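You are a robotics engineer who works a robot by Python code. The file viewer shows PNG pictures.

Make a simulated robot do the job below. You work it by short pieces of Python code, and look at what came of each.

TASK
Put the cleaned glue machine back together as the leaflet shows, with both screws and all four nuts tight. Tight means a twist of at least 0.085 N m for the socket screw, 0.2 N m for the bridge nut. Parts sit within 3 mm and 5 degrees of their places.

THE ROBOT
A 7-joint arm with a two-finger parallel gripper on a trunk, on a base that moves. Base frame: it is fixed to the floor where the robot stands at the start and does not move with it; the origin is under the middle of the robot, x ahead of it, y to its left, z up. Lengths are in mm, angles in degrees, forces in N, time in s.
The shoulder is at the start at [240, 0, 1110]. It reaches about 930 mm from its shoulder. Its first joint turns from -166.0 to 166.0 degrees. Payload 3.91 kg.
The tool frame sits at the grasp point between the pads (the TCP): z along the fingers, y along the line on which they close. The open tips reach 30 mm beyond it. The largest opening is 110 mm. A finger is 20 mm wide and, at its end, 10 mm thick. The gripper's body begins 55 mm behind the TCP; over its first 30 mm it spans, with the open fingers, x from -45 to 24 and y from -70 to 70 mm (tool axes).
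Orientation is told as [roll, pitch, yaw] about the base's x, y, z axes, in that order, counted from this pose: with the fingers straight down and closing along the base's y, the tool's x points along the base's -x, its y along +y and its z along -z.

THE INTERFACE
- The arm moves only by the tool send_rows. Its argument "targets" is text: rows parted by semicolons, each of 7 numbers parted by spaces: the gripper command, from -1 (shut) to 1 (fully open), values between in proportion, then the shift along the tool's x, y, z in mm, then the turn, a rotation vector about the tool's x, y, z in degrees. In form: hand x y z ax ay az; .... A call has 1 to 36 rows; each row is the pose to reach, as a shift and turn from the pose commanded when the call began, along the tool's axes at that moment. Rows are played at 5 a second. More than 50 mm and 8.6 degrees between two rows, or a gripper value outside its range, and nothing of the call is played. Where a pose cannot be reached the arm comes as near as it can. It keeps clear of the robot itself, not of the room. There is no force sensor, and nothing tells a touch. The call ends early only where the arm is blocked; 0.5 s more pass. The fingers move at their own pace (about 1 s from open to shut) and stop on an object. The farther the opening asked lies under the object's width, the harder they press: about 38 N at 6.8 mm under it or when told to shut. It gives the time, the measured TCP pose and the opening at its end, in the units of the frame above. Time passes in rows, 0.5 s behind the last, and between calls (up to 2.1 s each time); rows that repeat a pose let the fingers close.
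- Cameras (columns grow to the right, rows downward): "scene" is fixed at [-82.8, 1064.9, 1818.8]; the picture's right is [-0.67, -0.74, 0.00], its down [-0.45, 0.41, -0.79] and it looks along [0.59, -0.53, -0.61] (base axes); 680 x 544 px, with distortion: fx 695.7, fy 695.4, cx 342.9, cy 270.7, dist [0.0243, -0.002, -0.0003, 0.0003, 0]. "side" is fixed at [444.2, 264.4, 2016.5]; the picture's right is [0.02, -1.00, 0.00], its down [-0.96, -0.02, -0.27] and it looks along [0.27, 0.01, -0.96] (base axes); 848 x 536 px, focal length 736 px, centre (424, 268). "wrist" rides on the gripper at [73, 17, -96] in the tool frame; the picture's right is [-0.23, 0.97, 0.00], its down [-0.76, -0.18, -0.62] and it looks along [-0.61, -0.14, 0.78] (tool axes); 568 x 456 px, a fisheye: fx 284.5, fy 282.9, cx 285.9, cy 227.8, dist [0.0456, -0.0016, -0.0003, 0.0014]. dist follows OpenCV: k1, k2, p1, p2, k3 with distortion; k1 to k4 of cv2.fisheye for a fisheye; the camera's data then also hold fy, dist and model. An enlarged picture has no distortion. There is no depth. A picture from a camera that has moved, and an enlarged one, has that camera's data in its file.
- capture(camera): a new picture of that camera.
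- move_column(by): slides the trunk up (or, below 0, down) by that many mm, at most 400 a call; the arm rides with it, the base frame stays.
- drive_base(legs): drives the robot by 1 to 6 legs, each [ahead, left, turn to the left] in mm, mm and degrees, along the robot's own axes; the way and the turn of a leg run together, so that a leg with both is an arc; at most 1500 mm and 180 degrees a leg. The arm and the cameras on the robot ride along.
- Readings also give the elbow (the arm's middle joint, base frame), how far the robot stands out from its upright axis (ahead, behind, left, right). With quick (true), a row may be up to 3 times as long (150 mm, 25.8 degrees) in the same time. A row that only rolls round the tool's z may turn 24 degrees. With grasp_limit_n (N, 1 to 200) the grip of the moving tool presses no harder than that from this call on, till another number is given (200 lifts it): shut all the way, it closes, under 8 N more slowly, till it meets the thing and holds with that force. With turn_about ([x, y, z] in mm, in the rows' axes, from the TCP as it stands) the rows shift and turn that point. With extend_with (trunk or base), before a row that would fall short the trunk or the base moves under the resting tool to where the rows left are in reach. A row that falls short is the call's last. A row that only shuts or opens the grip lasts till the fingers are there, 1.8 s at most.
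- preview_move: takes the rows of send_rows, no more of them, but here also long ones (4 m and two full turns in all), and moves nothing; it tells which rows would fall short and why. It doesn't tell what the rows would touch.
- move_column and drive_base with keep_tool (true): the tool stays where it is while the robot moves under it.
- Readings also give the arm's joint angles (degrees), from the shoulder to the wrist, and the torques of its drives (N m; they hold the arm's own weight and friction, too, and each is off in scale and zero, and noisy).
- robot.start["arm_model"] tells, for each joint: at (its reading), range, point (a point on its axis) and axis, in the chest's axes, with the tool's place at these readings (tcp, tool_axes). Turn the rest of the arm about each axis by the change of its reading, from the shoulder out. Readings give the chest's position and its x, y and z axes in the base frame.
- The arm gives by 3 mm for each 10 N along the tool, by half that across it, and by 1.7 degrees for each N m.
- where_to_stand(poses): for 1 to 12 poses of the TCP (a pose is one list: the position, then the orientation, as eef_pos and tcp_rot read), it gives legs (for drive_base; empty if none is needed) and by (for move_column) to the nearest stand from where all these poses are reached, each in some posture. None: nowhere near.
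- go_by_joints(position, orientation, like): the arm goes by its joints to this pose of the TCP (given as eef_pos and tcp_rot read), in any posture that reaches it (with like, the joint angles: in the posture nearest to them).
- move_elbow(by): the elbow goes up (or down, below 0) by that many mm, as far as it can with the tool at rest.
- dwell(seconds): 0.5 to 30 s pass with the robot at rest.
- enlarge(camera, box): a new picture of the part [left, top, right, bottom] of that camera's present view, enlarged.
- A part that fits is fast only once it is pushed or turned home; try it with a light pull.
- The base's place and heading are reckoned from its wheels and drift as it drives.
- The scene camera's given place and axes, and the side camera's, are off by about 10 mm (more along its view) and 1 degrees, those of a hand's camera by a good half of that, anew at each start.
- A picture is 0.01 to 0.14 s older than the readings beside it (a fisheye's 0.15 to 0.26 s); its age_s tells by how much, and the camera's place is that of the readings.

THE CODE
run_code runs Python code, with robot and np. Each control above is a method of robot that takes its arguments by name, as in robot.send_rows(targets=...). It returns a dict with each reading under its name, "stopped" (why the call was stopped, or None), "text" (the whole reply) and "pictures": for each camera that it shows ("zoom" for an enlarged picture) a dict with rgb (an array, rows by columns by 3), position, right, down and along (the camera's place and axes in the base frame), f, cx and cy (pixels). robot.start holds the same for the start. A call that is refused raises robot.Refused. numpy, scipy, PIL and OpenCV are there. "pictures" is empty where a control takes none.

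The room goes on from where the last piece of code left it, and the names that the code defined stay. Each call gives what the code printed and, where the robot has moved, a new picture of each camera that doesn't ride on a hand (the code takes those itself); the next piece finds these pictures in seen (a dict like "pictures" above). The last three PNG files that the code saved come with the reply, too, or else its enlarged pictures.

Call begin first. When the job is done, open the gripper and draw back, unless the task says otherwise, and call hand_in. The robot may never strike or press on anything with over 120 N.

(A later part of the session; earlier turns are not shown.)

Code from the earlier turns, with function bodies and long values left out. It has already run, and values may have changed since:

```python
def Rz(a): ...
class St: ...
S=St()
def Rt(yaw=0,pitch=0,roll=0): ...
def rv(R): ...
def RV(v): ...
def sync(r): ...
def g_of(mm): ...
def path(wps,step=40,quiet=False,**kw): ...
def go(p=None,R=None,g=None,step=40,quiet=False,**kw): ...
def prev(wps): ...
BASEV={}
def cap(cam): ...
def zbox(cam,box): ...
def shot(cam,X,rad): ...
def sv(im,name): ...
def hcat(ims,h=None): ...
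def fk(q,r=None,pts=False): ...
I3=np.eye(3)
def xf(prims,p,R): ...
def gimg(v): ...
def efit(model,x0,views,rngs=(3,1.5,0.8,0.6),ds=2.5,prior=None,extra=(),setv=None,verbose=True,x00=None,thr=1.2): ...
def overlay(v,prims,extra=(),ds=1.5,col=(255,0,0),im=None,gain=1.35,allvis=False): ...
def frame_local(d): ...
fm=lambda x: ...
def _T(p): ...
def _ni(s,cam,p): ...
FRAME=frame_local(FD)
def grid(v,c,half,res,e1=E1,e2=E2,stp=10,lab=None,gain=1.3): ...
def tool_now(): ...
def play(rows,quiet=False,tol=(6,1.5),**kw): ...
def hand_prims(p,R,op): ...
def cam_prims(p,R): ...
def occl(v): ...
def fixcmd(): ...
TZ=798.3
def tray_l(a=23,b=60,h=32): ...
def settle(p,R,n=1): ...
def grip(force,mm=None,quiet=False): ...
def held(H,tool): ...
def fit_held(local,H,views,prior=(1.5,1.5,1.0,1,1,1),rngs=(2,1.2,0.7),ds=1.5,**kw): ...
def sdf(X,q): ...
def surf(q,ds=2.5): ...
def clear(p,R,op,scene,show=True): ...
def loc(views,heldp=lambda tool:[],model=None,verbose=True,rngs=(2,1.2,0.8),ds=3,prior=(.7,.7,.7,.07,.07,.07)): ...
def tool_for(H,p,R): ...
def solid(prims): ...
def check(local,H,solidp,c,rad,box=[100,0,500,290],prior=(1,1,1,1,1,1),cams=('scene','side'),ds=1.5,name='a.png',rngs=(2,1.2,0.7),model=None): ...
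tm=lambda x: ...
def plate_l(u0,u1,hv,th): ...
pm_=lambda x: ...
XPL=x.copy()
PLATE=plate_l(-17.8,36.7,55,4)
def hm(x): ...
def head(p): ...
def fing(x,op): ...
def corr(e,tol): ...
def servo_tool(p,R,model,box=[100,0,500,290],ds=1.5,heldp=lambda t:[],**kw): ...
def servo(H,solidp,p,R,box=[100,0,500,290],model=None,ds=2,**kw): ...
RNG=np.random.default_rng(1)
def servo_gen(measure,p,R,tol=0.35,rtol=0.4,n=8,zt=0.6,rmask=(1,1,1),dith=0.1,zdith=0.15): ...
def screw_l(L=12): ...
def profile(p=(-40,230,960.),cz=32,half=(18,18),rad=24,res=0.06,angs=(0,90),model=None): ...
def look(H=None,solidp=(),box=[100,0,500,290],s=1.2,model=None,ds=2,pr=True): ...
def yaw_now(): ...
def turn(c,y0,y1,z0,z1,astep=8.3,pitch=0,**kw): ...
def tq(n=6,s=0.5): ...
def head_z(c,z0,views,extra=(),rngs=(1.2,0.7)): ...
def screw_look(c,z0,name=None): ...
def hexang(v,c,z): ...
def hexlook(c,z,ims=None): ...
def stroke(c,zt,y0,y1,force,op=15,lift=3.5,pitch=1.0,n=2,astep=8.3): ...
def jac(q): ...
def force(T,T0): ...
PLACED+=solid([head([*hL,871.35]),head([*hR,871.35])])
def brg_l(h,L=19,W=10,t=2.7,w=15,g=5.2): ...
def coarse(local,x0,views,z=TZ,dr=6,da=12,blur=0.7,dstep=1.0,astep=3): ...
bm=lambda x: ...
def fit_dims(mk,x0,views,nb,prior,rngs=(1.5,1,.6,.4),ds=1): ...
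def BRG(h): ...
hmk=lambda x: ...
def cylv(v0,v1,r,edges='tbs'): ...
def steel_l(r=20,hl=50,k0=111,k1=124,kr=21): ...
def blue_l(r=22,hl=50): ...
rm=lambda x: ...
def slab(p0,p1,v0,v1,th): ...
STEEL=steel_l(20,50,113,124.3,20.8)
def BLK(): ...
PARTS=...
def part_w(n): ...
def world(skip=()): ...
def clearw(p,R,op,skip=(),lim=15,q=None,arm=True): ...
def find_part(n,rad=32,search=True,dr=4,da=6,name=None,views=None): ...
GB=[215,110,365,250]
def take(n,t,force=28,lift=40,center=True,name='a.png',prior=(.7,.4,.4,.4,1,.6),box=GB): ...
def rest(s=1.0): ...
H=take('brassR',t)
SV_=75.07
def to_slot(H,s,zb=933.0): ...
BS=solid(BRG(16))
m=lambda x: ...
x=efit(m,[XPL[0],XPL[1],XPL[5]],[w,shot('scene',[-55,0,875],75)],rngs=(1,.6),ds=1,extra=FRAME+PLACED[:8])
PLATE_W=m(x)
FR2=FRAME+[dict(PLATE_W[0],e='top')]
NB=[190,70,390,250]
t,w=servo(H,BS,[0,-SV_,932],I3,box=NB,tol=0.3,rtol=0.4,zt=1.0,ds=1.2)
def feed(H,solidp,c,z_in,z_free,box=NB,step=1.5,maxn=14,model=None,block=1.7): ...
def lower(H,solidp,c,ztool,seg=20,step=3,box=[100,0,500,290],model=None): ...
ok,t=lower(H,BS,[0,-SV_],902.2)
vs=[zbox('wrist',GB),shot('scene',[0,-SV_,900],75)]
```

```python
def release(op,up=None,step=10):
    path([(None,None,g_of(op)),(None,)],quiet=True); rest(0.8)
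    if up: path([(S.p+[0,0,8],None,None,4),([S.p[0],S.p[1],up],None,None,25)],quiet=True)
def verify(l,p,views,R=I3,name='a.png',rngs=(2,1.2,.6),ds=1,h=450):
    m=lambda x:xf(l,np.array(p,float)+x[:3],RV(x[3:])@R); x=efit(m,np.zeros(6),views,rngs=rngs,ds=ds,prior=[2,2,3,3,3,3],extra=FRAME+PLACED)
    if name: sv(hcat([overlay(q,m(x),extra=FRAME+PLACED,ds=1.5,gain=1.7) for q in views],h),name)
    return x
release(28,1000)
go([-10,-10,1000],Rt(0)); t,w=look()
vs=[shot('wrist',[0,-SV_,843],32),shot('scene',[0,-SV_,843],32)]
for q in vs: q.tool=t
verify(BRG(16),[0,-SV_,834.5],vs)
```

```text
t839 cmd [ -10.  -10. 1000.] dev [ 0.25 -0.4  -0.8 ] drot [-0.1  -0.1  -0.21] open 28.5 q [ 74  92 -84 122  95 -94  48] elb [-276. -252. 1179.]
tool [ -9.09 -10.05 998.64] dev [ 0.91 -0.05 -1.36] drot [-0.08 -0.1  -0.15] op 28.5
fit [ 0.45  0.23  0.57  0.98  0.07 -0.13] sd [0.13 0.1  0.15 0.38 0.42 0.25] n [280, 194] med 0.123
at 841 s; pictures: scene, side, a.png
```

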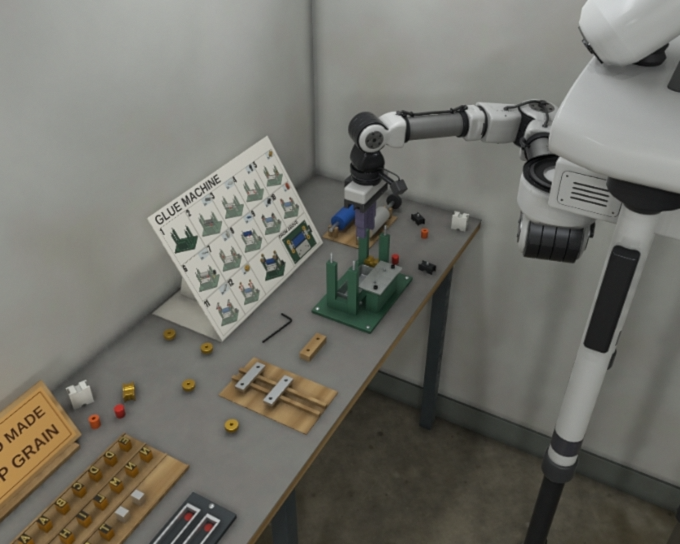

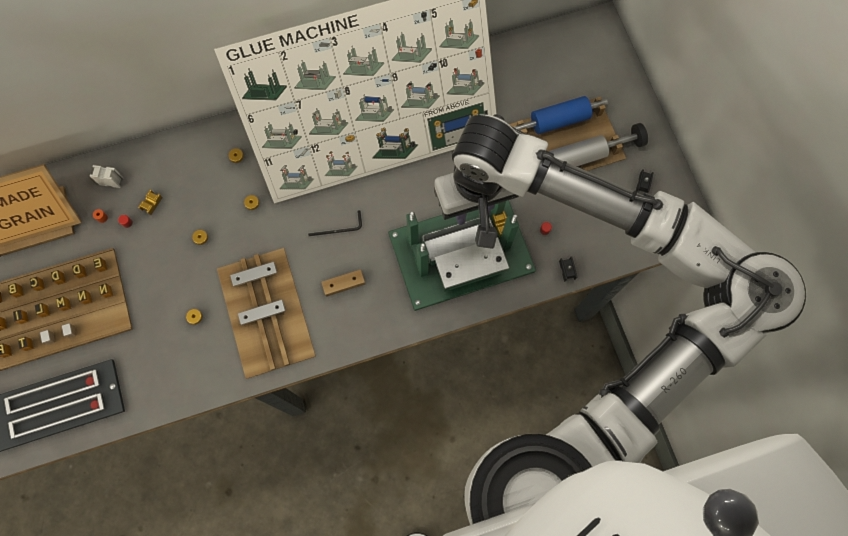

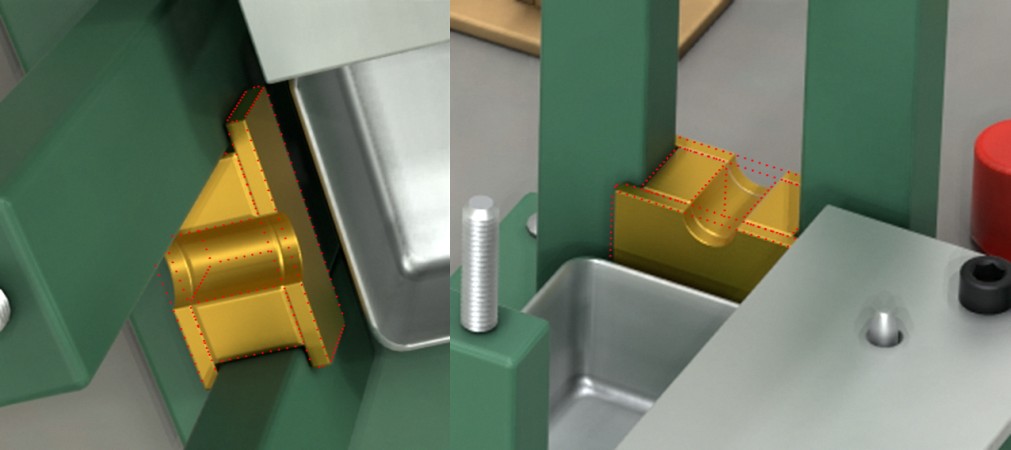

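```python
PARTS['brassR'][1]=np.array([0.3,-SV_,834.9]); PARTS['brassR'][2]=0
path([([-60,150,1100],),([-120,330,1100],Rt(0,25))]); rest(0.6)
a=cap('wrist'); go([-120,330,1100],Rt(0,0)); go([-120,330,1100],Rt(90,0)); rest(0.6); b=cap('wrist')
sv(hcat([np.clip(a.rgb*1.5,0,255).astype(np.uint8),np.clip(b.rgb*1.5,0,255).astype(np.uint8)],640),'a.png')
print(S.last['text'])
```

```text
t843 cmd [-120.  330. 1100.] dev [ 0.85 -0.97 -2.  ] drot [-0.27  0.2   0.22] open 28.5 q [ 24 103 -80 111 130 -95  91] elb [ -73.  -26. 1247.]
t845 cmd [-120.  330. 1100.] dev [1.75 0.41 0.8 ] drot [0.3  0.   0.09] open 28.5 q [ 25 109 -76 123 113 -91 100] elb [ -87.  -33. 1284.]
t846 cmd [-120.  330. 1100.] dev [1.94 0.66 0.4 ] drot [-0.2  -0.1   0.09] open 28.5 q [  22  100  -72  123  108 -100   13] elb [ -68.  -19. 1233.]
t: 846.9
eef_pos: [615.5, 473.8, 1100.3]
tcp_rot: [0.0, 0.1, 109.1]
opening: 28.5
joint angles: [22.1, 99.8, -71.7, 122.7, 108.3, -99.8, 13.4]
joint torques: [0.12, 13.24, 7.32, -1.7, 0.01, -0.15, 0.04]
elbow: [777.3, 160.0, 1232.6]
trunk travel left (down, up): [-676.0, 6.0]
robot x, y, heading: [193.7, 66.8, 18.7]
stands out: [646.0, 340.0, 340.0, 340.0]
chest position: [328.0, 112.1, 1160.3]
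chest axes: [[0.946, 0.3241, 0.0], [-0.3241, 0.946, 0.0], [0.0, 0.0, 1.0]]
at 847 s; pictures: scene, side, a.png
```

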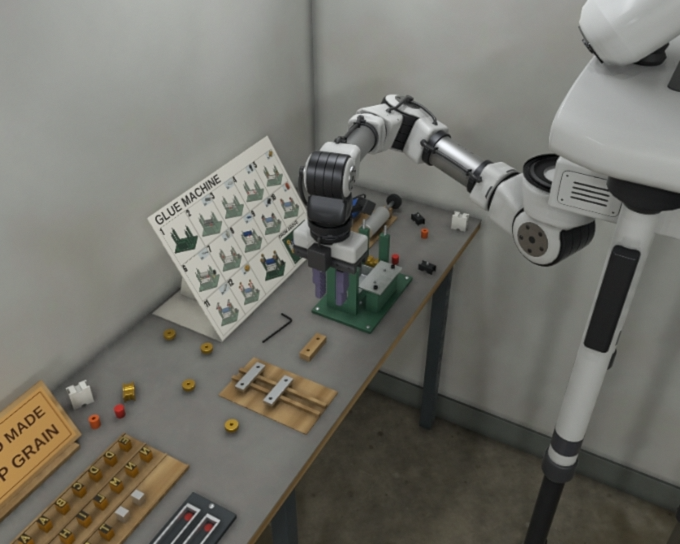

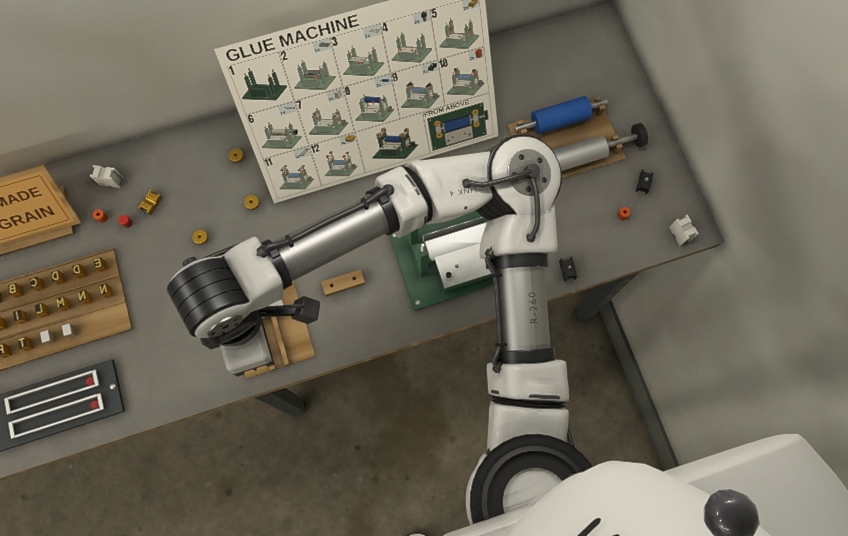

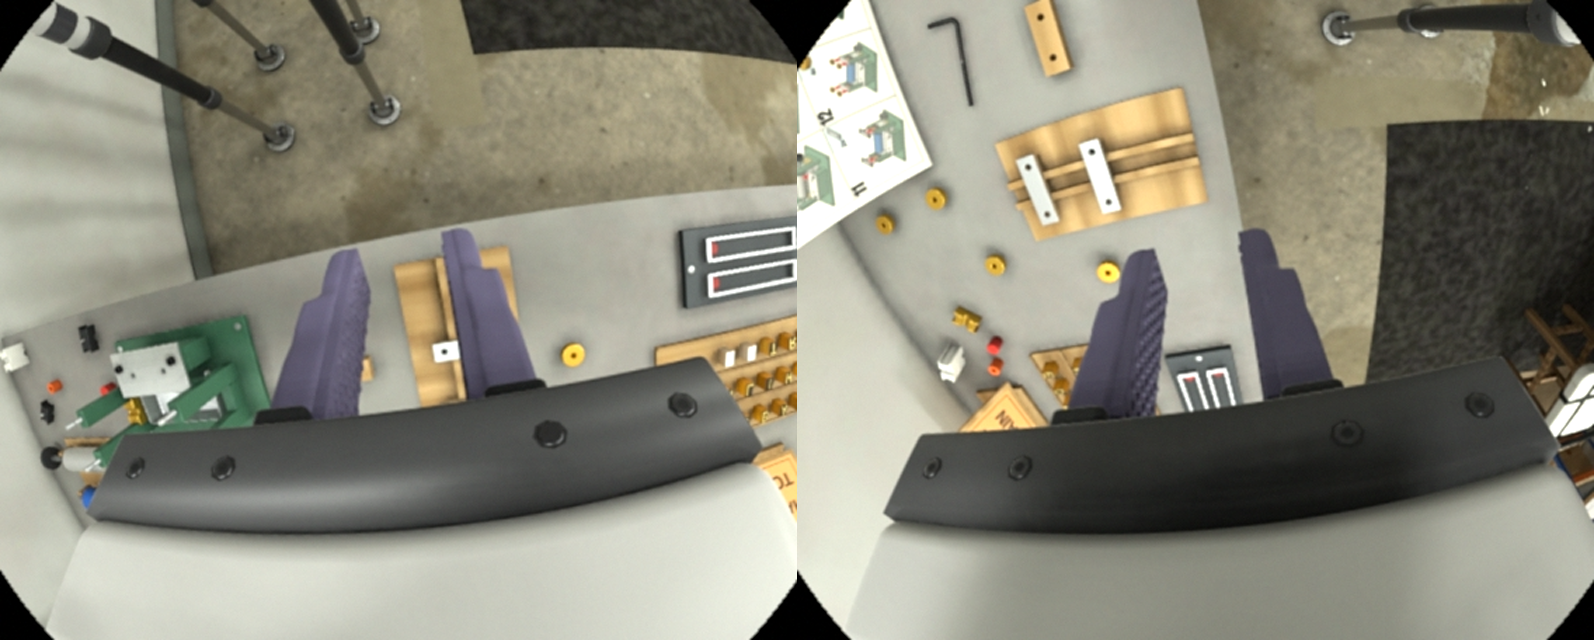

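```python
go([-120,300,1100],Rt(0),quiet=True)
def drive(legs):
    r=robot.drive_base(legs=legs); sync(r); print('stopped',r['stopped'],'shoulder',fk(r['joint angles'],pts=True)[2][1],'tcp',S.p,r['robot x, y, heading'],r['stands out']); S.log=[]; BASEV.pop('wrist',None)
def register(poses,name='a.png'):
    A=[];B=[];Y=[];C=[]
    for i,(p,R) in enumerate(poses):
        go(p,R,quiet=True); rest(1.3); w=zbox('wrist',[120,0,470,280]); w.pose(); t0_=w.tool
        if A: w.tool=(t0_[0]+B[-1]-A[-1],RV([0,0,np.mean(Y)])@t0_[1])
        t=loc([w],model=FR2,rngs=(8,5,3,2,1.2,.7) if i==0 else (3,2,1.2,.7),ds=2.5,prior=(8,8,1.5,.08,.08,1.0),verbose=False)
        A.append(t0_[0]);B.append(t[0]);Y.append(rv(t[1]@t0_[1].T)[2]); C.append((S.p.copy(),S.R.copy(),t)); print(' reg',t[0]-t0_[0],rv(t[1]@t0_[1].T))
    if name: sv(overlay(w,FR2,ds=2.5),name)
    Rr=Rz(np.mean(Y)); tt=np.mean([b-Rr@a for a,b in zip(A,B)],0)
    S.Rw=Rr@S.Rw; S.tw=Rr@S.tw+tt
    er=np.mean([rv(t[1]@R.T) for p,R,t in C],0); Rc=RV(er); tc=np.mean([t[0]-Rc@p for p,R,t in C],0)
    S.p=Rc@S.p+tc; S.R=Rc@S.R; S.log=[]; print('odometry fix',np.mean(Y),tt,'cmd fix',er,[ (t[0]-Rc@p-tc) for p,R,t in C])
drive([[120,156,0]])
REGP=[([0,60,1040],Rt(0)),([10,-50,1030],Rt(0)),([20,0,1010],Rt(-30)),([20,10,1020],Rt(30))]
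prev([(REGP[0][0],REGP[0][1])])
```

```text
stopped None shoulder [-292.03  235.99 1159.97] tcp [  -1.94  452.88 1099.  ] [253.9, 250.6, 19.0] [620.0, 340.0, 340.0, 340.0]
every row is in reach
at 852 s; pictures: scene, side
```

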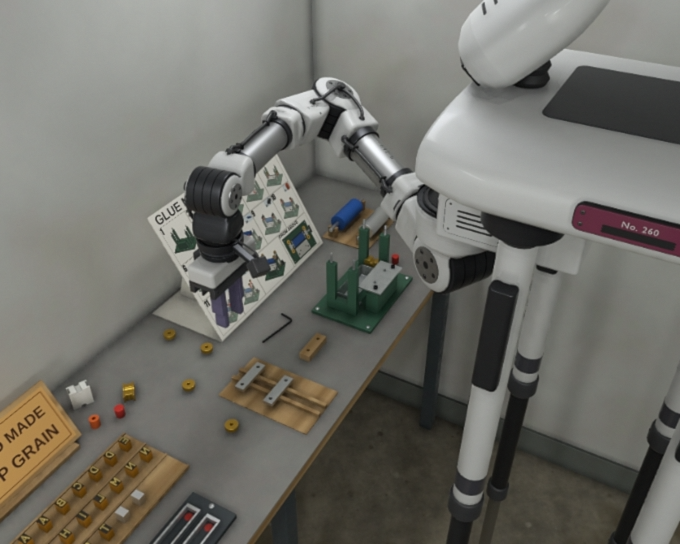

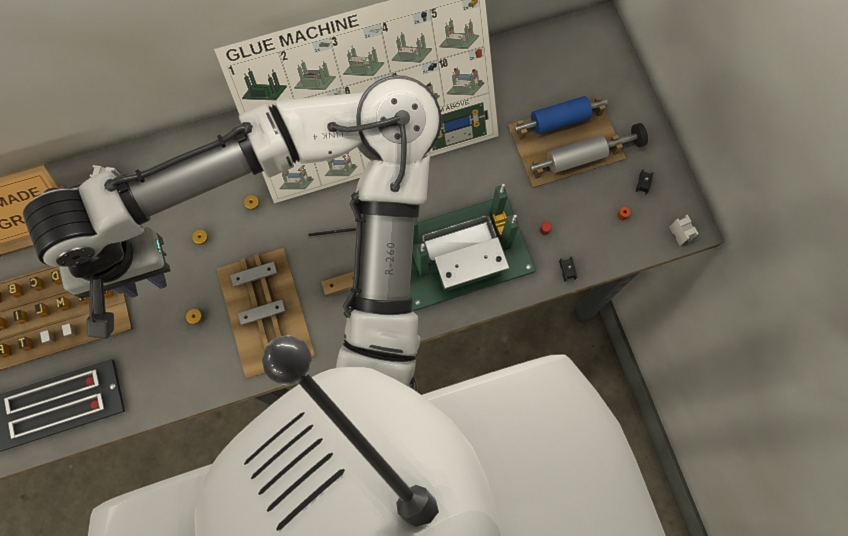

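```python
go([20,250,1080],Rt(0))
register(REGP)
print(S.last['joint angles'])
```

```text
t854 cmd [  20.  250. 1080.] dev [-1.37  0.49  0.4 ] drot [ 0.1  -0.   -0.31] open 28.5 q [ 66  97 -69 136 110 -99  72] elb [-121.  -78. 1218.]
 reg [0.82 0.82 0.19] [-0.02  0.08  0.01]
 reg [0.4  0.81 0.09] [-0.07  0.06  0.04]
 reg [ 0.93  1.19 -0.07] [ 0.01 -0.02  0.07]
 reg [ 0.47  0.07 -0.72] [-0.01  0.05  0.01]
odometry fix 0.030628699789097175 [ 0.66  0.72 -0.13] cmd fix [ 0.1  -0.08 -0.08] [array([-0.43, -0.08,  0.27]), array([-0.31,  0.51,  0.04]), array([0.16, 0.36, 0.42]), array([ 0.59, -0.79, -0.72])]
[98.3, 89.7, -78.3, 125.8, 96.9, -99.3, -1.9]
at 865 s; pictures: scene, side, a.png
```

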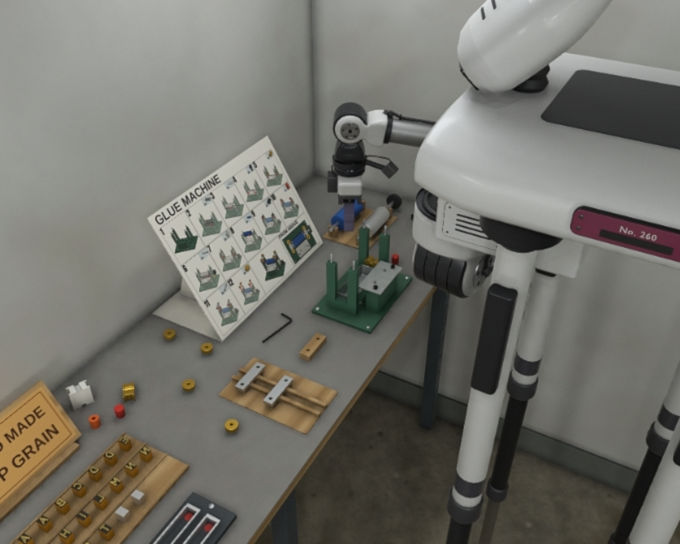

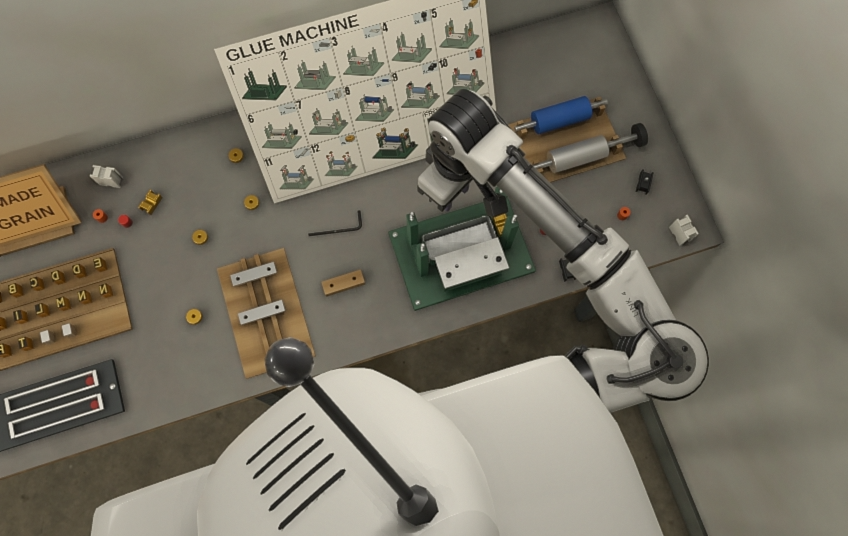

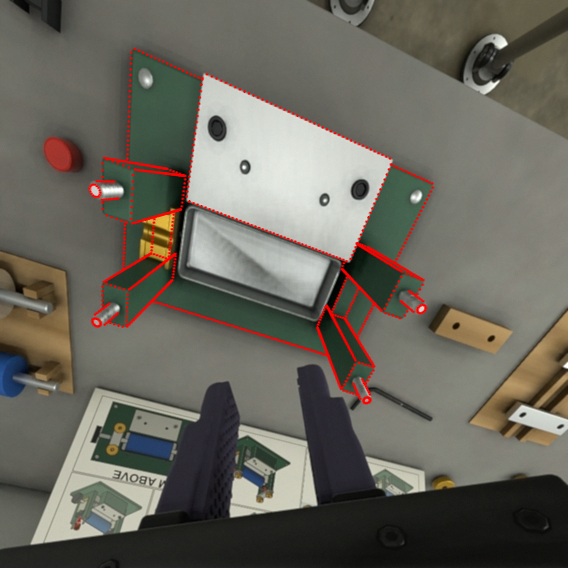

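```python
clearw([220,500,980],Rt(0),32,lim=60)
path([([70,200,1040],Rt(0),g_of(32)),([120,430,1020],),([220,500,980],)]); rest(1.3)
LV=[[shot('wrist',PARTS[n][1]+[0,0,12],45) for n in ('brassL','whiteL','sprL')]]
w0=cap('wrist')
go([225,500,930],Rt(-40)); rest(1.3)
LV.append([shot('wrist',PARTS[n][1]+[0,0,12],45) for n in ('brassL','whiteL','sprL')])
sv(hcat([grid(LV[0][0],[240,490,814.3],35,0.15),grid(LV[0][1],[305,545,840.3],35,0.15),grid(LV[0][2],[243,578,818.3],35,0.15)]),'a.png'); sv(w0,'b.png')
```

```text
clear {} [ 15  90 -86  86  90 -94  70]
t868 cmd [220. 500. 980.] dev [-2.16 -0.18 -0.63] drot [-0.2  -0.    0.12] open 32.4 q [ 16  97 -94  86  98 -87  70] elb [  64.  174. 1195.]
t871 cmd [225. 500. 930.] dev [-1.19 -0.03  0.57] drot [ 0.02 -0.28  0.12] open 32.4 q [ 15  94 -98  85  95 -82 109] elb [  63.  177. 1180.]
at 873 s; pictures: scene, side, a.png, b.png
```

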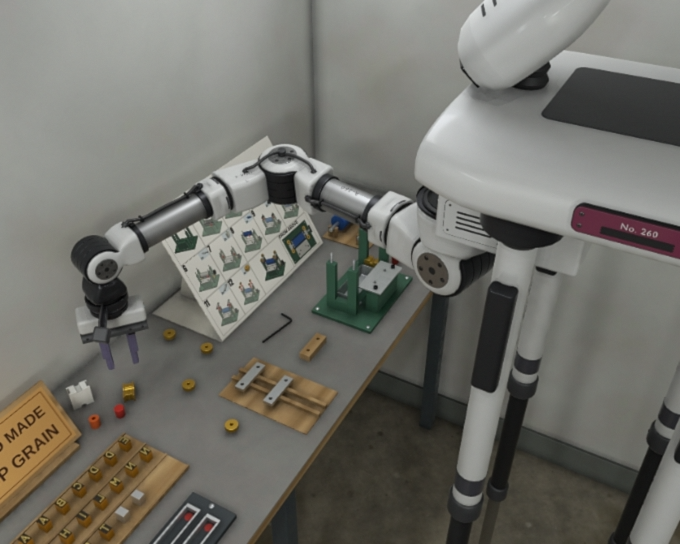

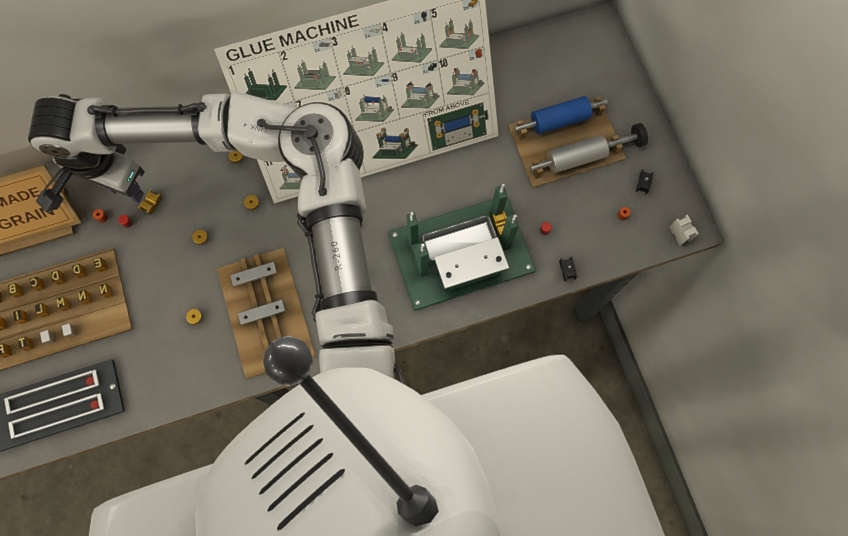

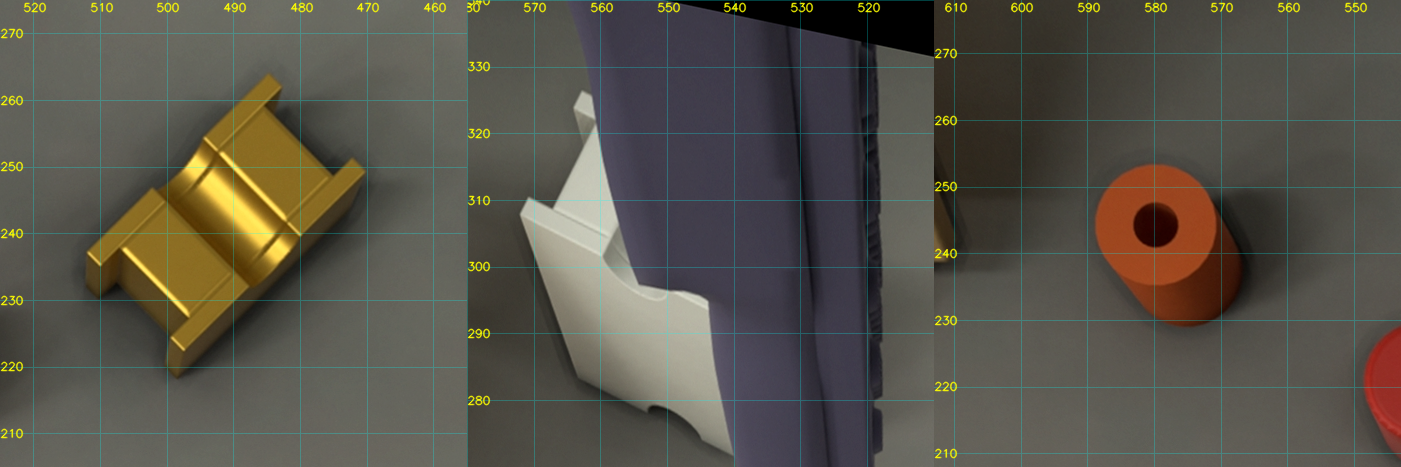

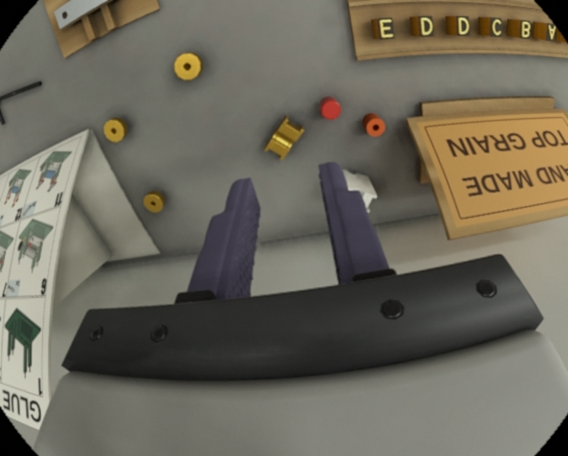

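```python
PARTS['brassL'][1]=np.array([243.,491,TZ]); PARTS['brassL'][2]=-45
PARTS['whiteL'][1]=np.array([309.,549.5,TZ]); PARTS['whiteL'][2]=63; PARTS['sprL'][1]=np.array([244.3,580,TZ])
find_part('brassL',views=[LV[0][0],LV[1][0]])
def approach(n,dz,op,yaw_off=0,above=22,tol=(0.6,0.6),pitch=0,search=False,box=GB):
    l,p,y=PARTS[n]; Rg=Rt(y+yaw_off,pitch); pg=p+[0,0,dz-30]-Rg[:,2]*30; clearw(pg,Rg,op,[n])
    path([([pg[0],pg[1],max(S.p[2],pg[2]+above)],Rg,g_of(op)),(pg+[0,0,above],None,None,25)],quiet=True); rest(1.2)
    find_part(n,search=search)
    l,p,y2=PARTS[n]; Rg=Rt((y2 if n[:3] not in('nut','spr') else y)+yaw_off,pitch); pg=p+[0,0,dz-30]-Rg[:,2]*30; go(pg,Rg,step=8,quiet=True)
    t,w=servo_tool(pg,Rg,part_w(n),box=box,ds=1,tol=tol,zt=0.6)
    return t,w
t,w=approach('brassL',39.5,32)
H=take('brassL',t)
```

```text
fit [242.12 490.37 -45.47] sd [0.06 0.06 0.16] n [249, 472] med 0.142
clear {'tipA/table': 9.0, 'tipB/table': 9.0} [  13   87 -104   79   90  -76  111]
fit [241.54 490.06 -45.53] sd [0.06 0.07 0.19] n [449] med 0.104
  err [0.78 0.93 0.7 ] [ 0.1   0.13 -0.23]
  err [-0.07  0.42  0.6 ] [0.04 0.14 0.22]
opening 20.3
fit [-0.02  0.06 -0.01  0.11 -0.04 -0.2 ] sd [0.2  0.09 0.29 0.31 0.44 0.21] n [431] med 0.082
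H [ 0.44  0.   38.9 ] -> [ 0.46  0.06 38.9 ] part rot [  0.02  -0.12 -45.76]
at 886 s; pictures: scene, side, a.png
```

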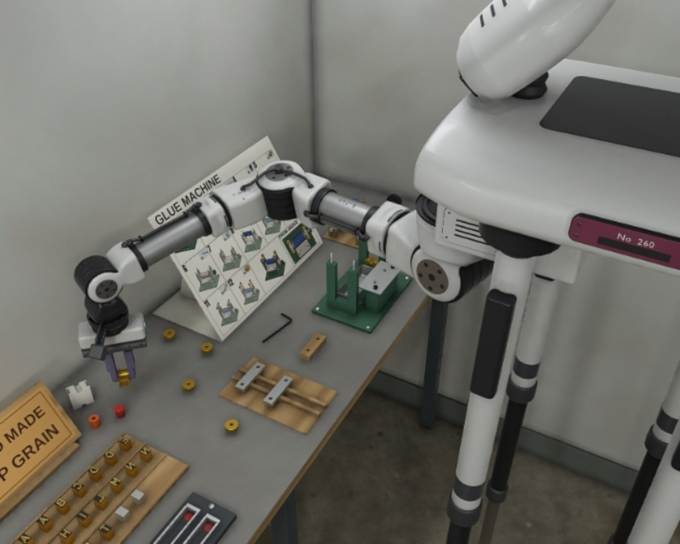

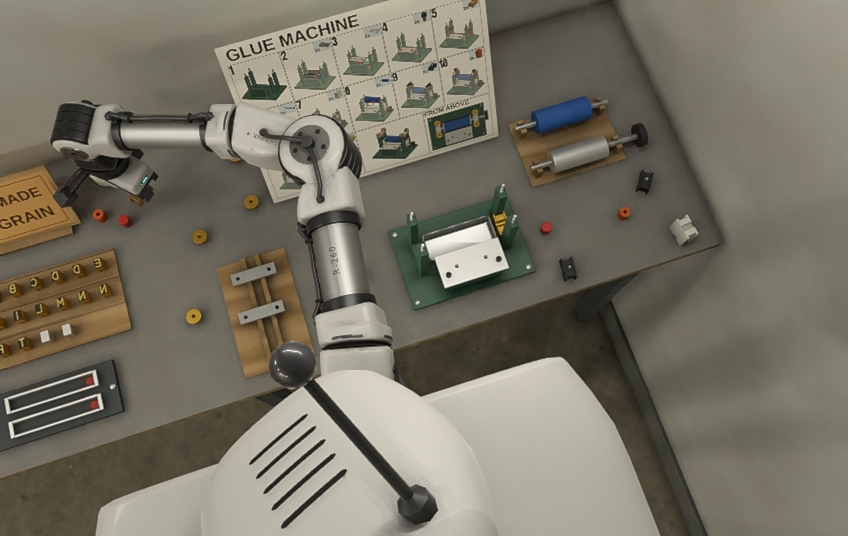

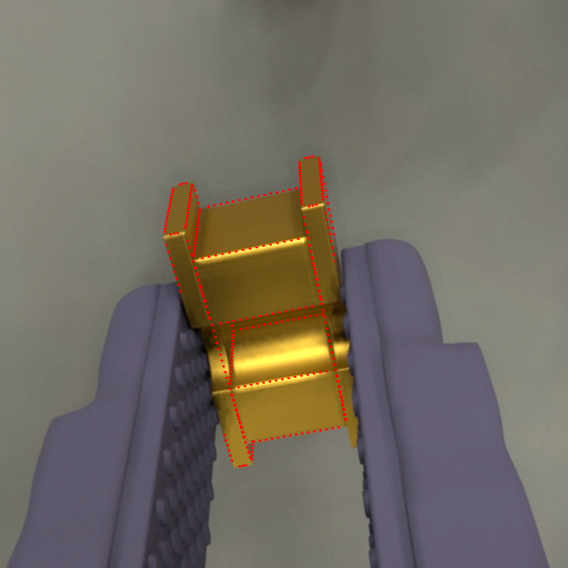

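```python
path([([200,480,1015],),([70,380,1015],Rt(0)),([40,200,1015],)])
pt,Rp=to_slot(H,1)
t,w=servo(H,BS,[0,SV_,932],I3,box=NB,tol=0.35,rtol=0.4,zt=1.0,ds=1.2)
ok,t=feed(H,BS,[0,SV_],925,929.8)
vs=[zbox('wrist',GB),shot('scene',[0,SV_,930],42)]
for q in vs: q.tool=t
sv(hcat([overlay(q,xf(BRG(16),*held(H,t)),extra=FRAME,ds=1.5) for q in vs],500),'a.png')
```

```text
t889 cmd [  40.  200. 1015.] dev [ 1.16  0.74 -0.93] drot [0.1  0.1  0.22] open 20.3 q [ 74  98 -80 135 103 -92  61] elb [-165.  -98. 1203.]
t891 cmd [  0.4   75.03 979.9 ] dev [-0.11  0.81 -0.63] drot [0.04 0.19 0.14] open 20.3 q [ 97  92 -83 136  96 -94  39] elb [-302. -122. 1157.]
  err [-0.1   0.39 -9.07] [-0.02 -0.15 -0.17]
  err [ 0.01 -1.04  0.3 ] [-0.01 -0.13 -0.18]
  err [-1.05  0.71 -0.6 ] [0.22 0.52 0.33]
  err [0.29 0.25 0.75] [-0.25  0.3   0.33]
  part [  1.2    0.   930.93] lag 1.17 rot [ 0.27 -0.31 -0.36]
  part [  0.28  -0.71 928.59] lag -0.25 rot [ 0.25 -0.31 -0.34]
  part [  0.3   -0.76 927.29] lag -0.06 rot [ 0.25 -0.32 -0.34]
  part [  0.38  -0.53 926.08] lag 0.23 rot [ 0.3  -0.31 -0.29]
  part [  0.4   -0.52 923.92] lag -0.43 rot [ 0.27 -0.34 -0.34]
at 907 s; pictures: scene, side, a.png
```

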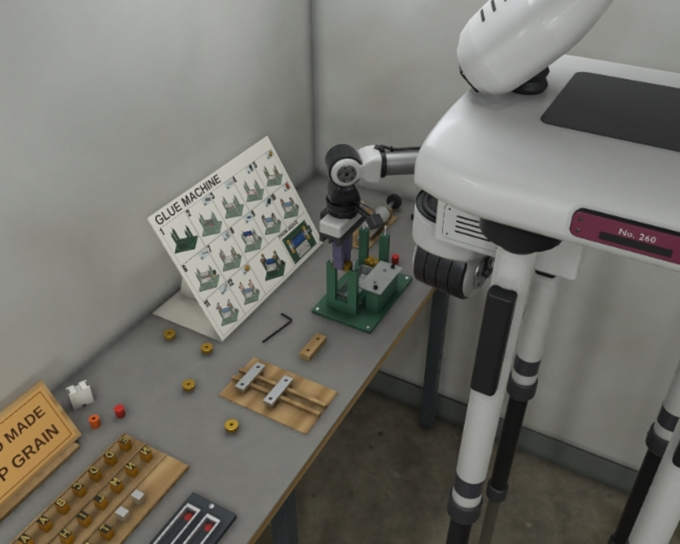

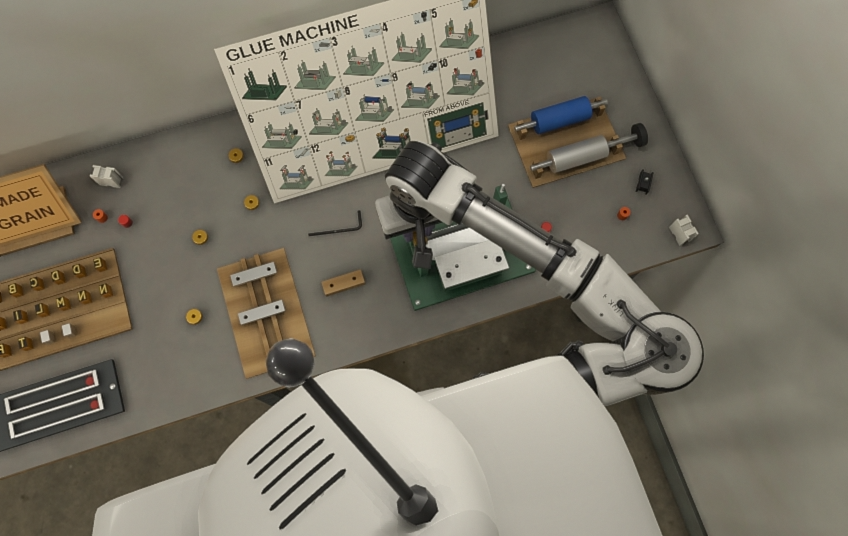

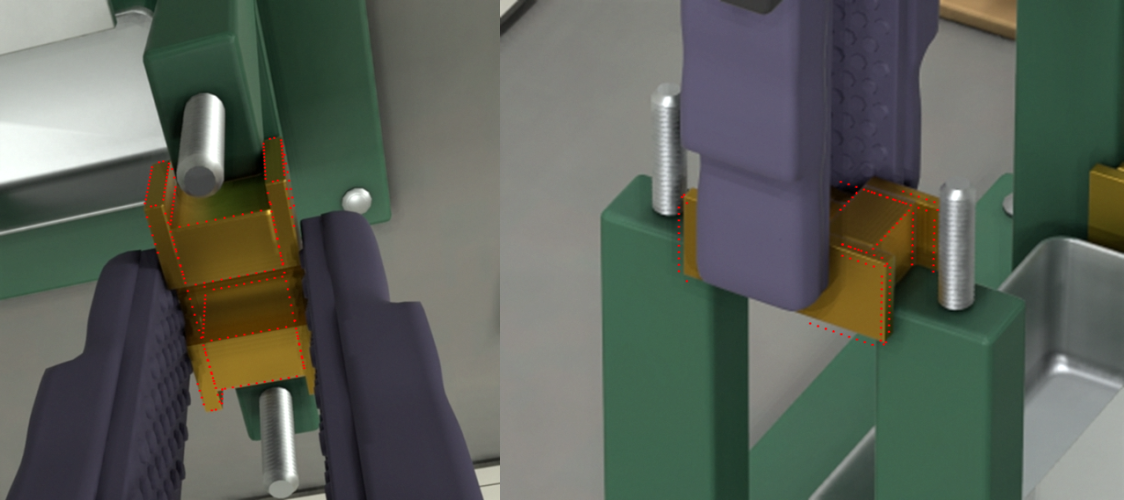

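```python
ok,t=lower(H,BS,[0,SV_],902.2)
if ok:
    release(28,1000)
    go([10,20,1010],Rt(0)); t,w=look()
    vs=[shot('wrist',[0,SV_,843],32),shot('scene',[0,SV_,843],32)]
    for q in vs: q.tool=t
    x=verify(BRG(16),[0,SV_,834.9],vs)
    PARTS['brassL'][1]=np.array([0,SV_,834.9])+x[:3]*[1,1,0]; PARTS['brassL'][2]=0
```

```text
tool [  0.76  74.31 942.61] dev [ 1.51 -1.06 -0.62] drot [ 0.09 -0.11 -0.01] part [  0.55  74.57 903.7 ] op 20.3
tool [  0.55  74.9  923.37] dev [ 1.58 -0.72  0.13] drot [ 0.05 -0.32  0.03] part [  0.49  75.14 884.46] op 20.3
tool [  0.42  74.37 902.86] dev [ 1.69 -1.22 -0.37] drot [ 0.09 -0.48  0.03] part [  0.46  74.63 863.95] op 20.3
t921 cmd [  10.   20. 1010.] dev [-0.04  2.45  0.77] drot [ 0.1  -0.2   0.12] open 28.3 q [100  91 -81 129  97 -96  29] elb [-321. -124. 1173.]
tool [  10.37   21.01 1010.81] dev [0.37 1.01 0.81] drot [ 0.15 -0.22  0.24] op 28.3
fit [-0.03  0.12  1.01 -0.15 -0.04 -0.84] sd [0.11 0.08 0.08 0.32 0.35 0.21] n [254, 281] med 0.057
at 922 s; pictures: scene, side, a.png
```

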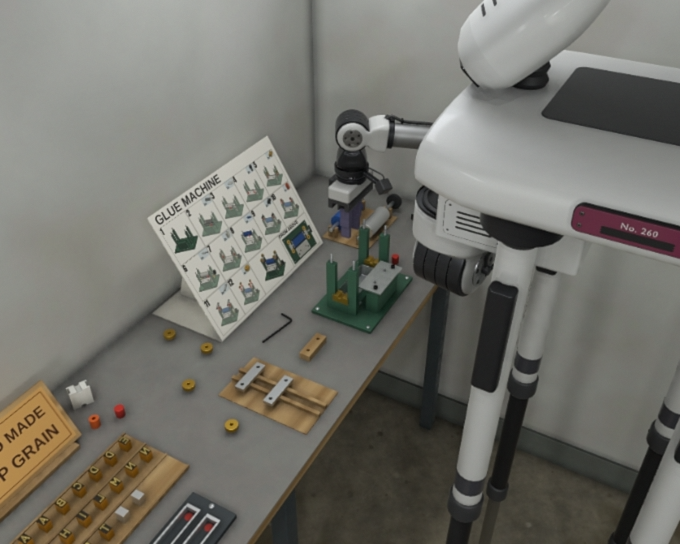

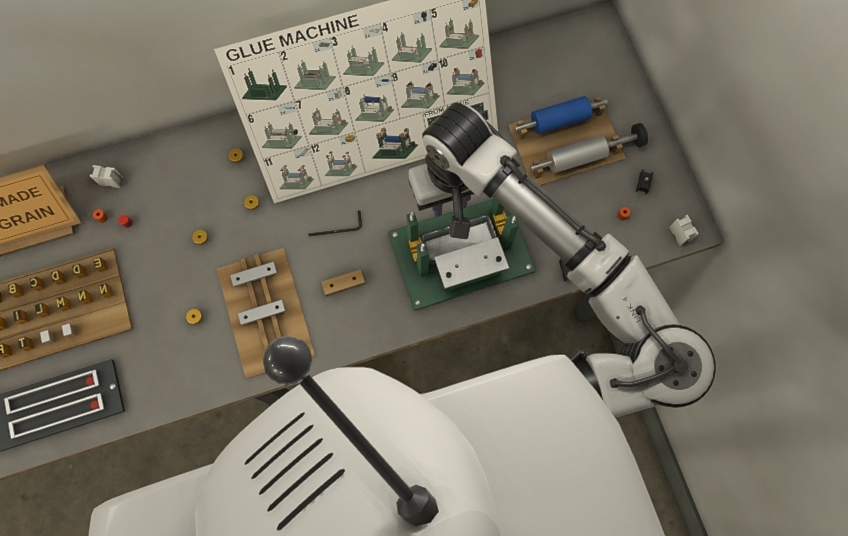

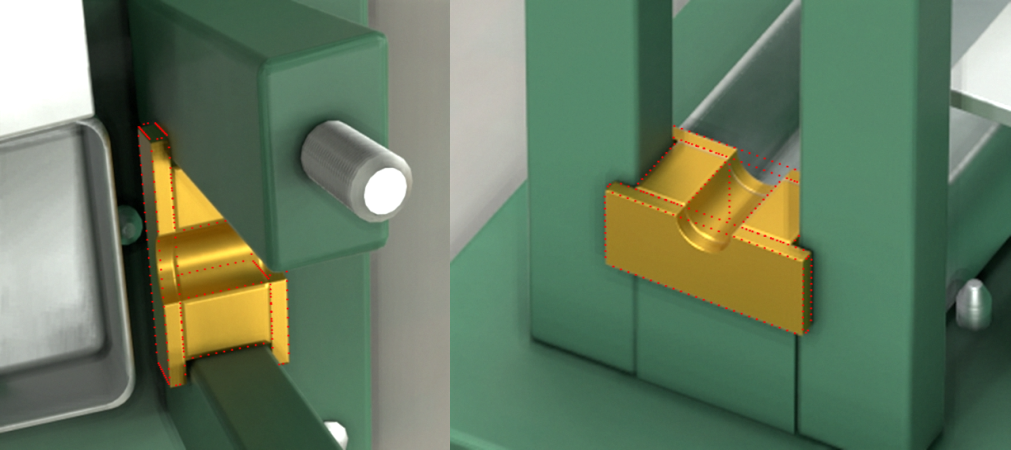

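```python
vA=[shot('wrist',[0,s*SV_,843],32) for s in (1,-1)]
for q in vA: q.tool=t
go([40,-10,1000],Rt(0,-20)); t2,w=look(); vB=[shot('wrist',[0,s*SV_,843],32) for s in (1,-1)]
for q in vB: q.tool=t2
for i,s in enumerate((1,-1)): verify(BRG(16),[0,s*SV_,834.9],[vA[i],vB[i]],name=None)
v=shot('wrist',[198,-70,852],75); v.tool=t2
e2=-np.array([151,0,263.])/np.hypot(151,263)
im=v.ortho([195,-70,850],(70,50),0.12,(0,-1,0),e2); sv(np.clip(im*1.4,0,255).astype(np.uint8),'a.png')
```

```text
t923 cmd [  40.  -10. 1000.] dev [ 1.31  2.24 -0.13] drot [-0.28 -0.1   0.22] open 28.3 q [108  83 -81 131  83 -83  22] elb [-368. -114. 1120.]
tool [ 41.6   -9.64 999.91] dev [ 1.6   0.36 -0.09] drot [-0.28 -0.15  0.2 ] op 28.3
fit [-0.58  0.08  1.16 -0.26  2.45 -0.33] sd [0.22 0.11 0.44 0.33 0.69 0.24] n [265, 220] med 0.058
fit [ 0.48  0.09  0.08  0.67  0.21 -0.01] sd [0.21 0.22 0.56 0.36 0.52 0.24] n [304, 276] med 0.069
at 924 s; pictures: scene, side, a.png
```

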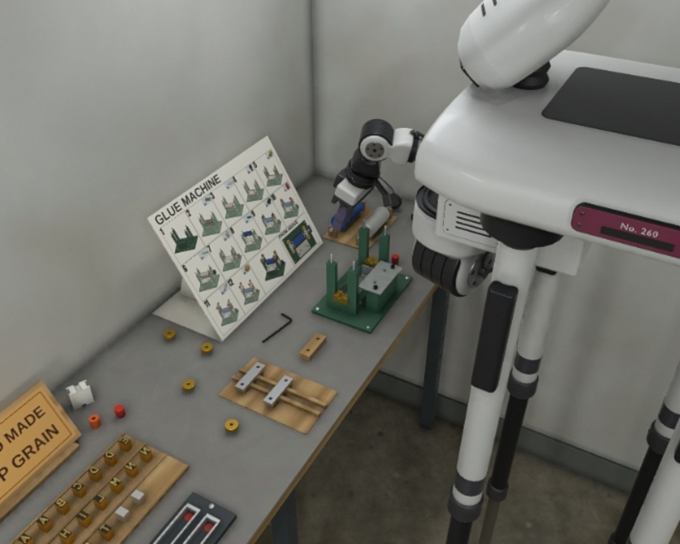

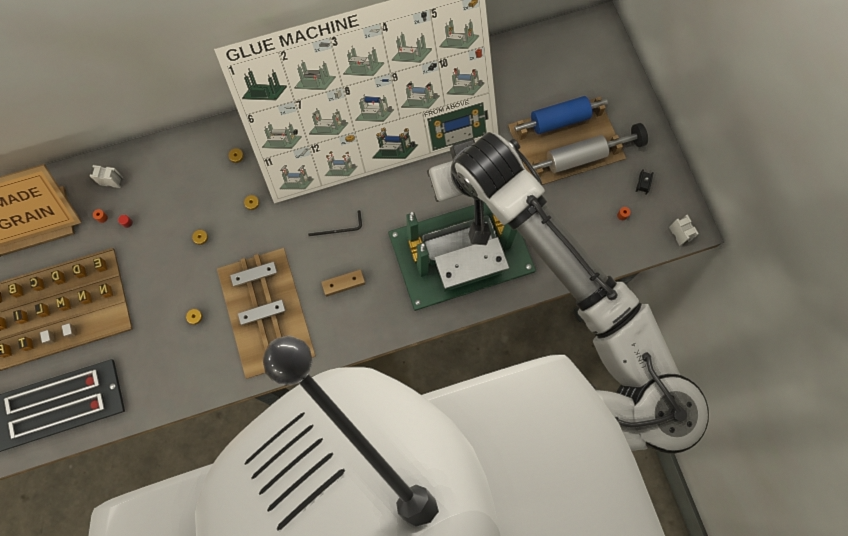

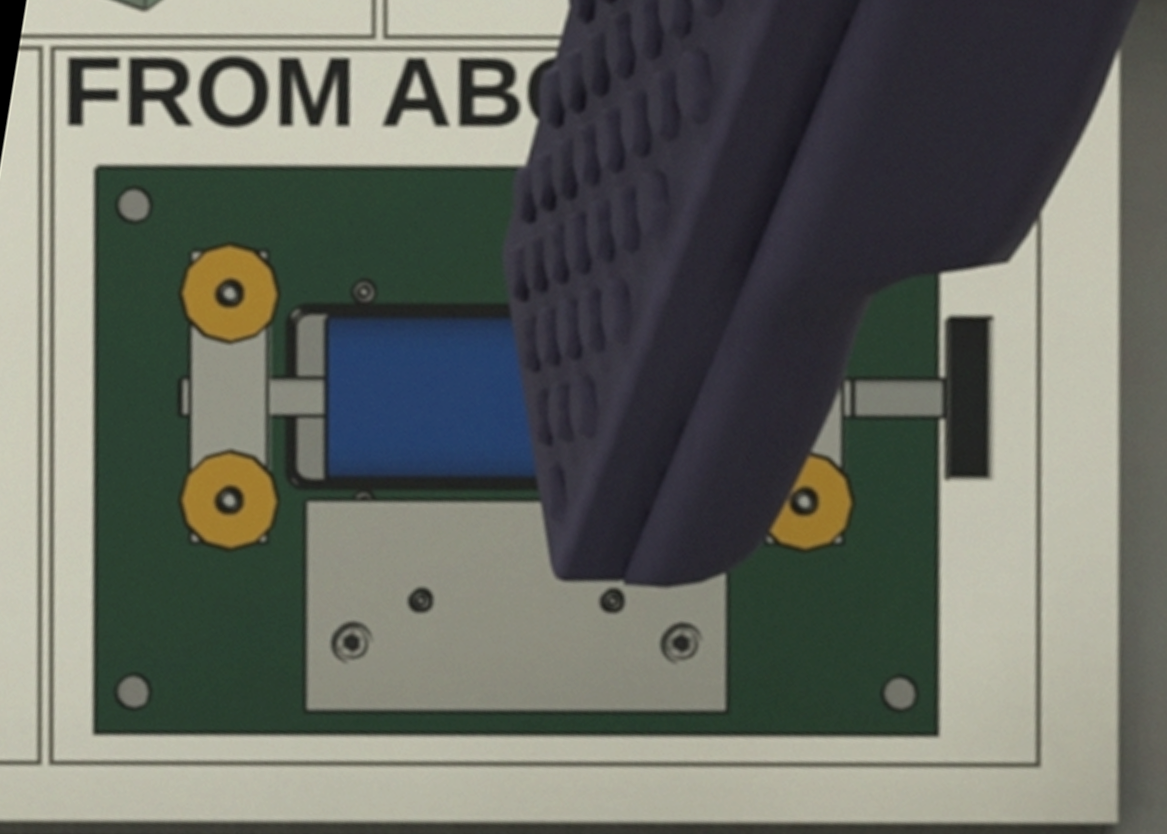

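```python
pg=PARTS['steel'][1]+[0,0,36.7]; clearw(pg,Rt(0),110,['steel'],lim=25)
path([([40,-10,1020],Rt(0),1.0),([70,-250,1020],),(pg+[0,0,45],)]); rest(1.3)
w=shot('wrist',PARTS['steel'][1],110); w.pose(); t0_=w.tool[0].copy()
RB=[130,60,450,260]
t,w=look(model=part_w('steel')+part_w('blue'),box=RB); print(t[0]-t0_)
go(S.p+(pg+[0,0,18]-t[0]),step=10,quiet=True); t,w=look(model=part_w('steel')+part_w('blue'),box=RB)
sv(overlay(w,part_w('steel')+part_w('blue')),'a.png')
```

```text
clear {'tipA/rollrack': 3.1, 'tipB/rollrack': 2.9} [ 89  80 -91  73  81 -87 -16]
t927 cmd [  85.36 -249.9   910.7 ] dev [ 1.15 -0.68  0.17] drot [0.1  0.1  0.22] open 109.6 q [ 89  84 -89  74  84 -90 -16] elb [-253. -120. 1125.]
tool [  86.19 -250.83  910.49] dev [ 0.83 -0.93 -0.21] drot [0.06 0.07 0.2 ] op 109.6
[ 0.24 -0.49 -0.86]
tool [  85.2  -250.69  883.51] dev [ 0.67 -1.72 -0.41] drot [0.05 0.1  0.19] op 109.6
at 932 s; pictures: scene, side, a.png
```

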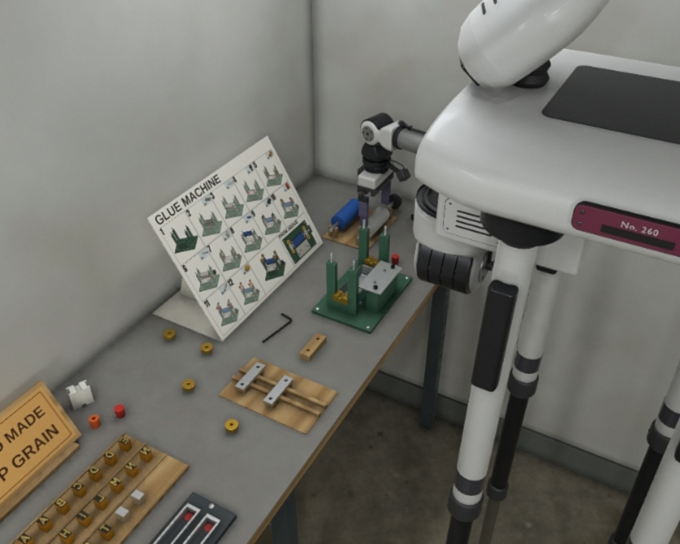

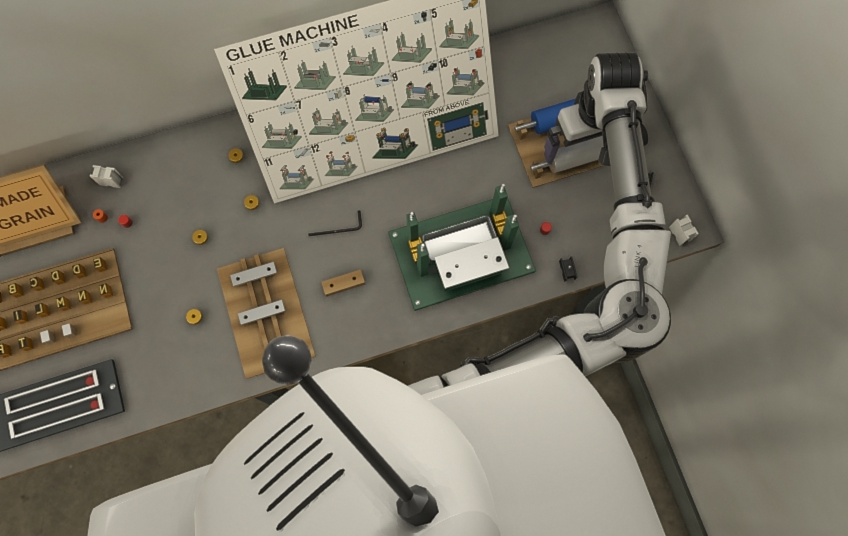

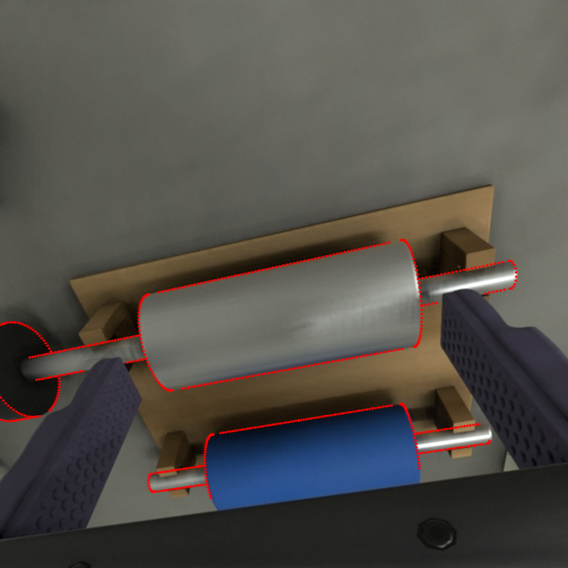

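```python
go(S.p+[0,0.5,-17.6],step=5,quiet=True); RM_=part_w('steel')+part_w('blue')
t,w=servo_tool(pg,Rt(0),RM_,box=RB,tol=0.8,zt=0.6,ds=2)
T0=tq(4)
grip(7,quiet=True); rest(0.6); grip(200,quiet=True); rest(0.5); print(S.last['opening'])
Hs0=(t[1].T@(PARTS['steel'][1]-t[0])*[1,0,1],t[1].T@I3)
go(S.p+[0,0,8],step=2); print('force',force(tq(3),T0))
w=zbox('wrist',RB); t=loc([w],lambda t:xf(solid(STEEL),*held(Hs0,t)),model=part_w('blue'),ds=1.5)
H=fit_held(STEEL,Hs0,[w],prior=(1,1,1,1,.01,1),ds=2); print(Hs0[0],H[0],held(H,t)[0],rv(held(H,t)[1]))
sv(overlay(w,xf(STEEL,*held(H,t))),'a.png')
```

```text
err [-0.65 -0.16 -0.76] [-0.02 -0.09 -0.17]
  err [-0.65 -0.14  0.2 ] [-0.04 -0.12 -0.16]
99.6
t942 cmd [  83.88 -248.63  873.56] dev [ 0.17 -1.42 -0.19] drot [0.12 0.19 0.29] open 99.6 q [ 89  81 -91  73  82 -87 -16] elb [-252. -117. 1105.]
force [-0.24  0.43  4.07 -0.11 -0.07  0.01]
fit [ 0.18 -1.03  0.16 -0.   -0.   -0.02] sd [0.25 0.16 0.28 0.06 0.07 0.06] n [178] med 0.092
fit [-0.01  0.22 -0.01  0.21  0.    0.11] sd [0.12 0.16 0.22 0.16 0.01 0.09] n [225] med 0.07
[ 0.58 -0.   36.5 ] [ 0.58  0.22 36.5 ] [  84.2  -250.    836.87] [ 0.25 -0.06  0.09]
at 944 s; pictures: scene, side, a.png
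```

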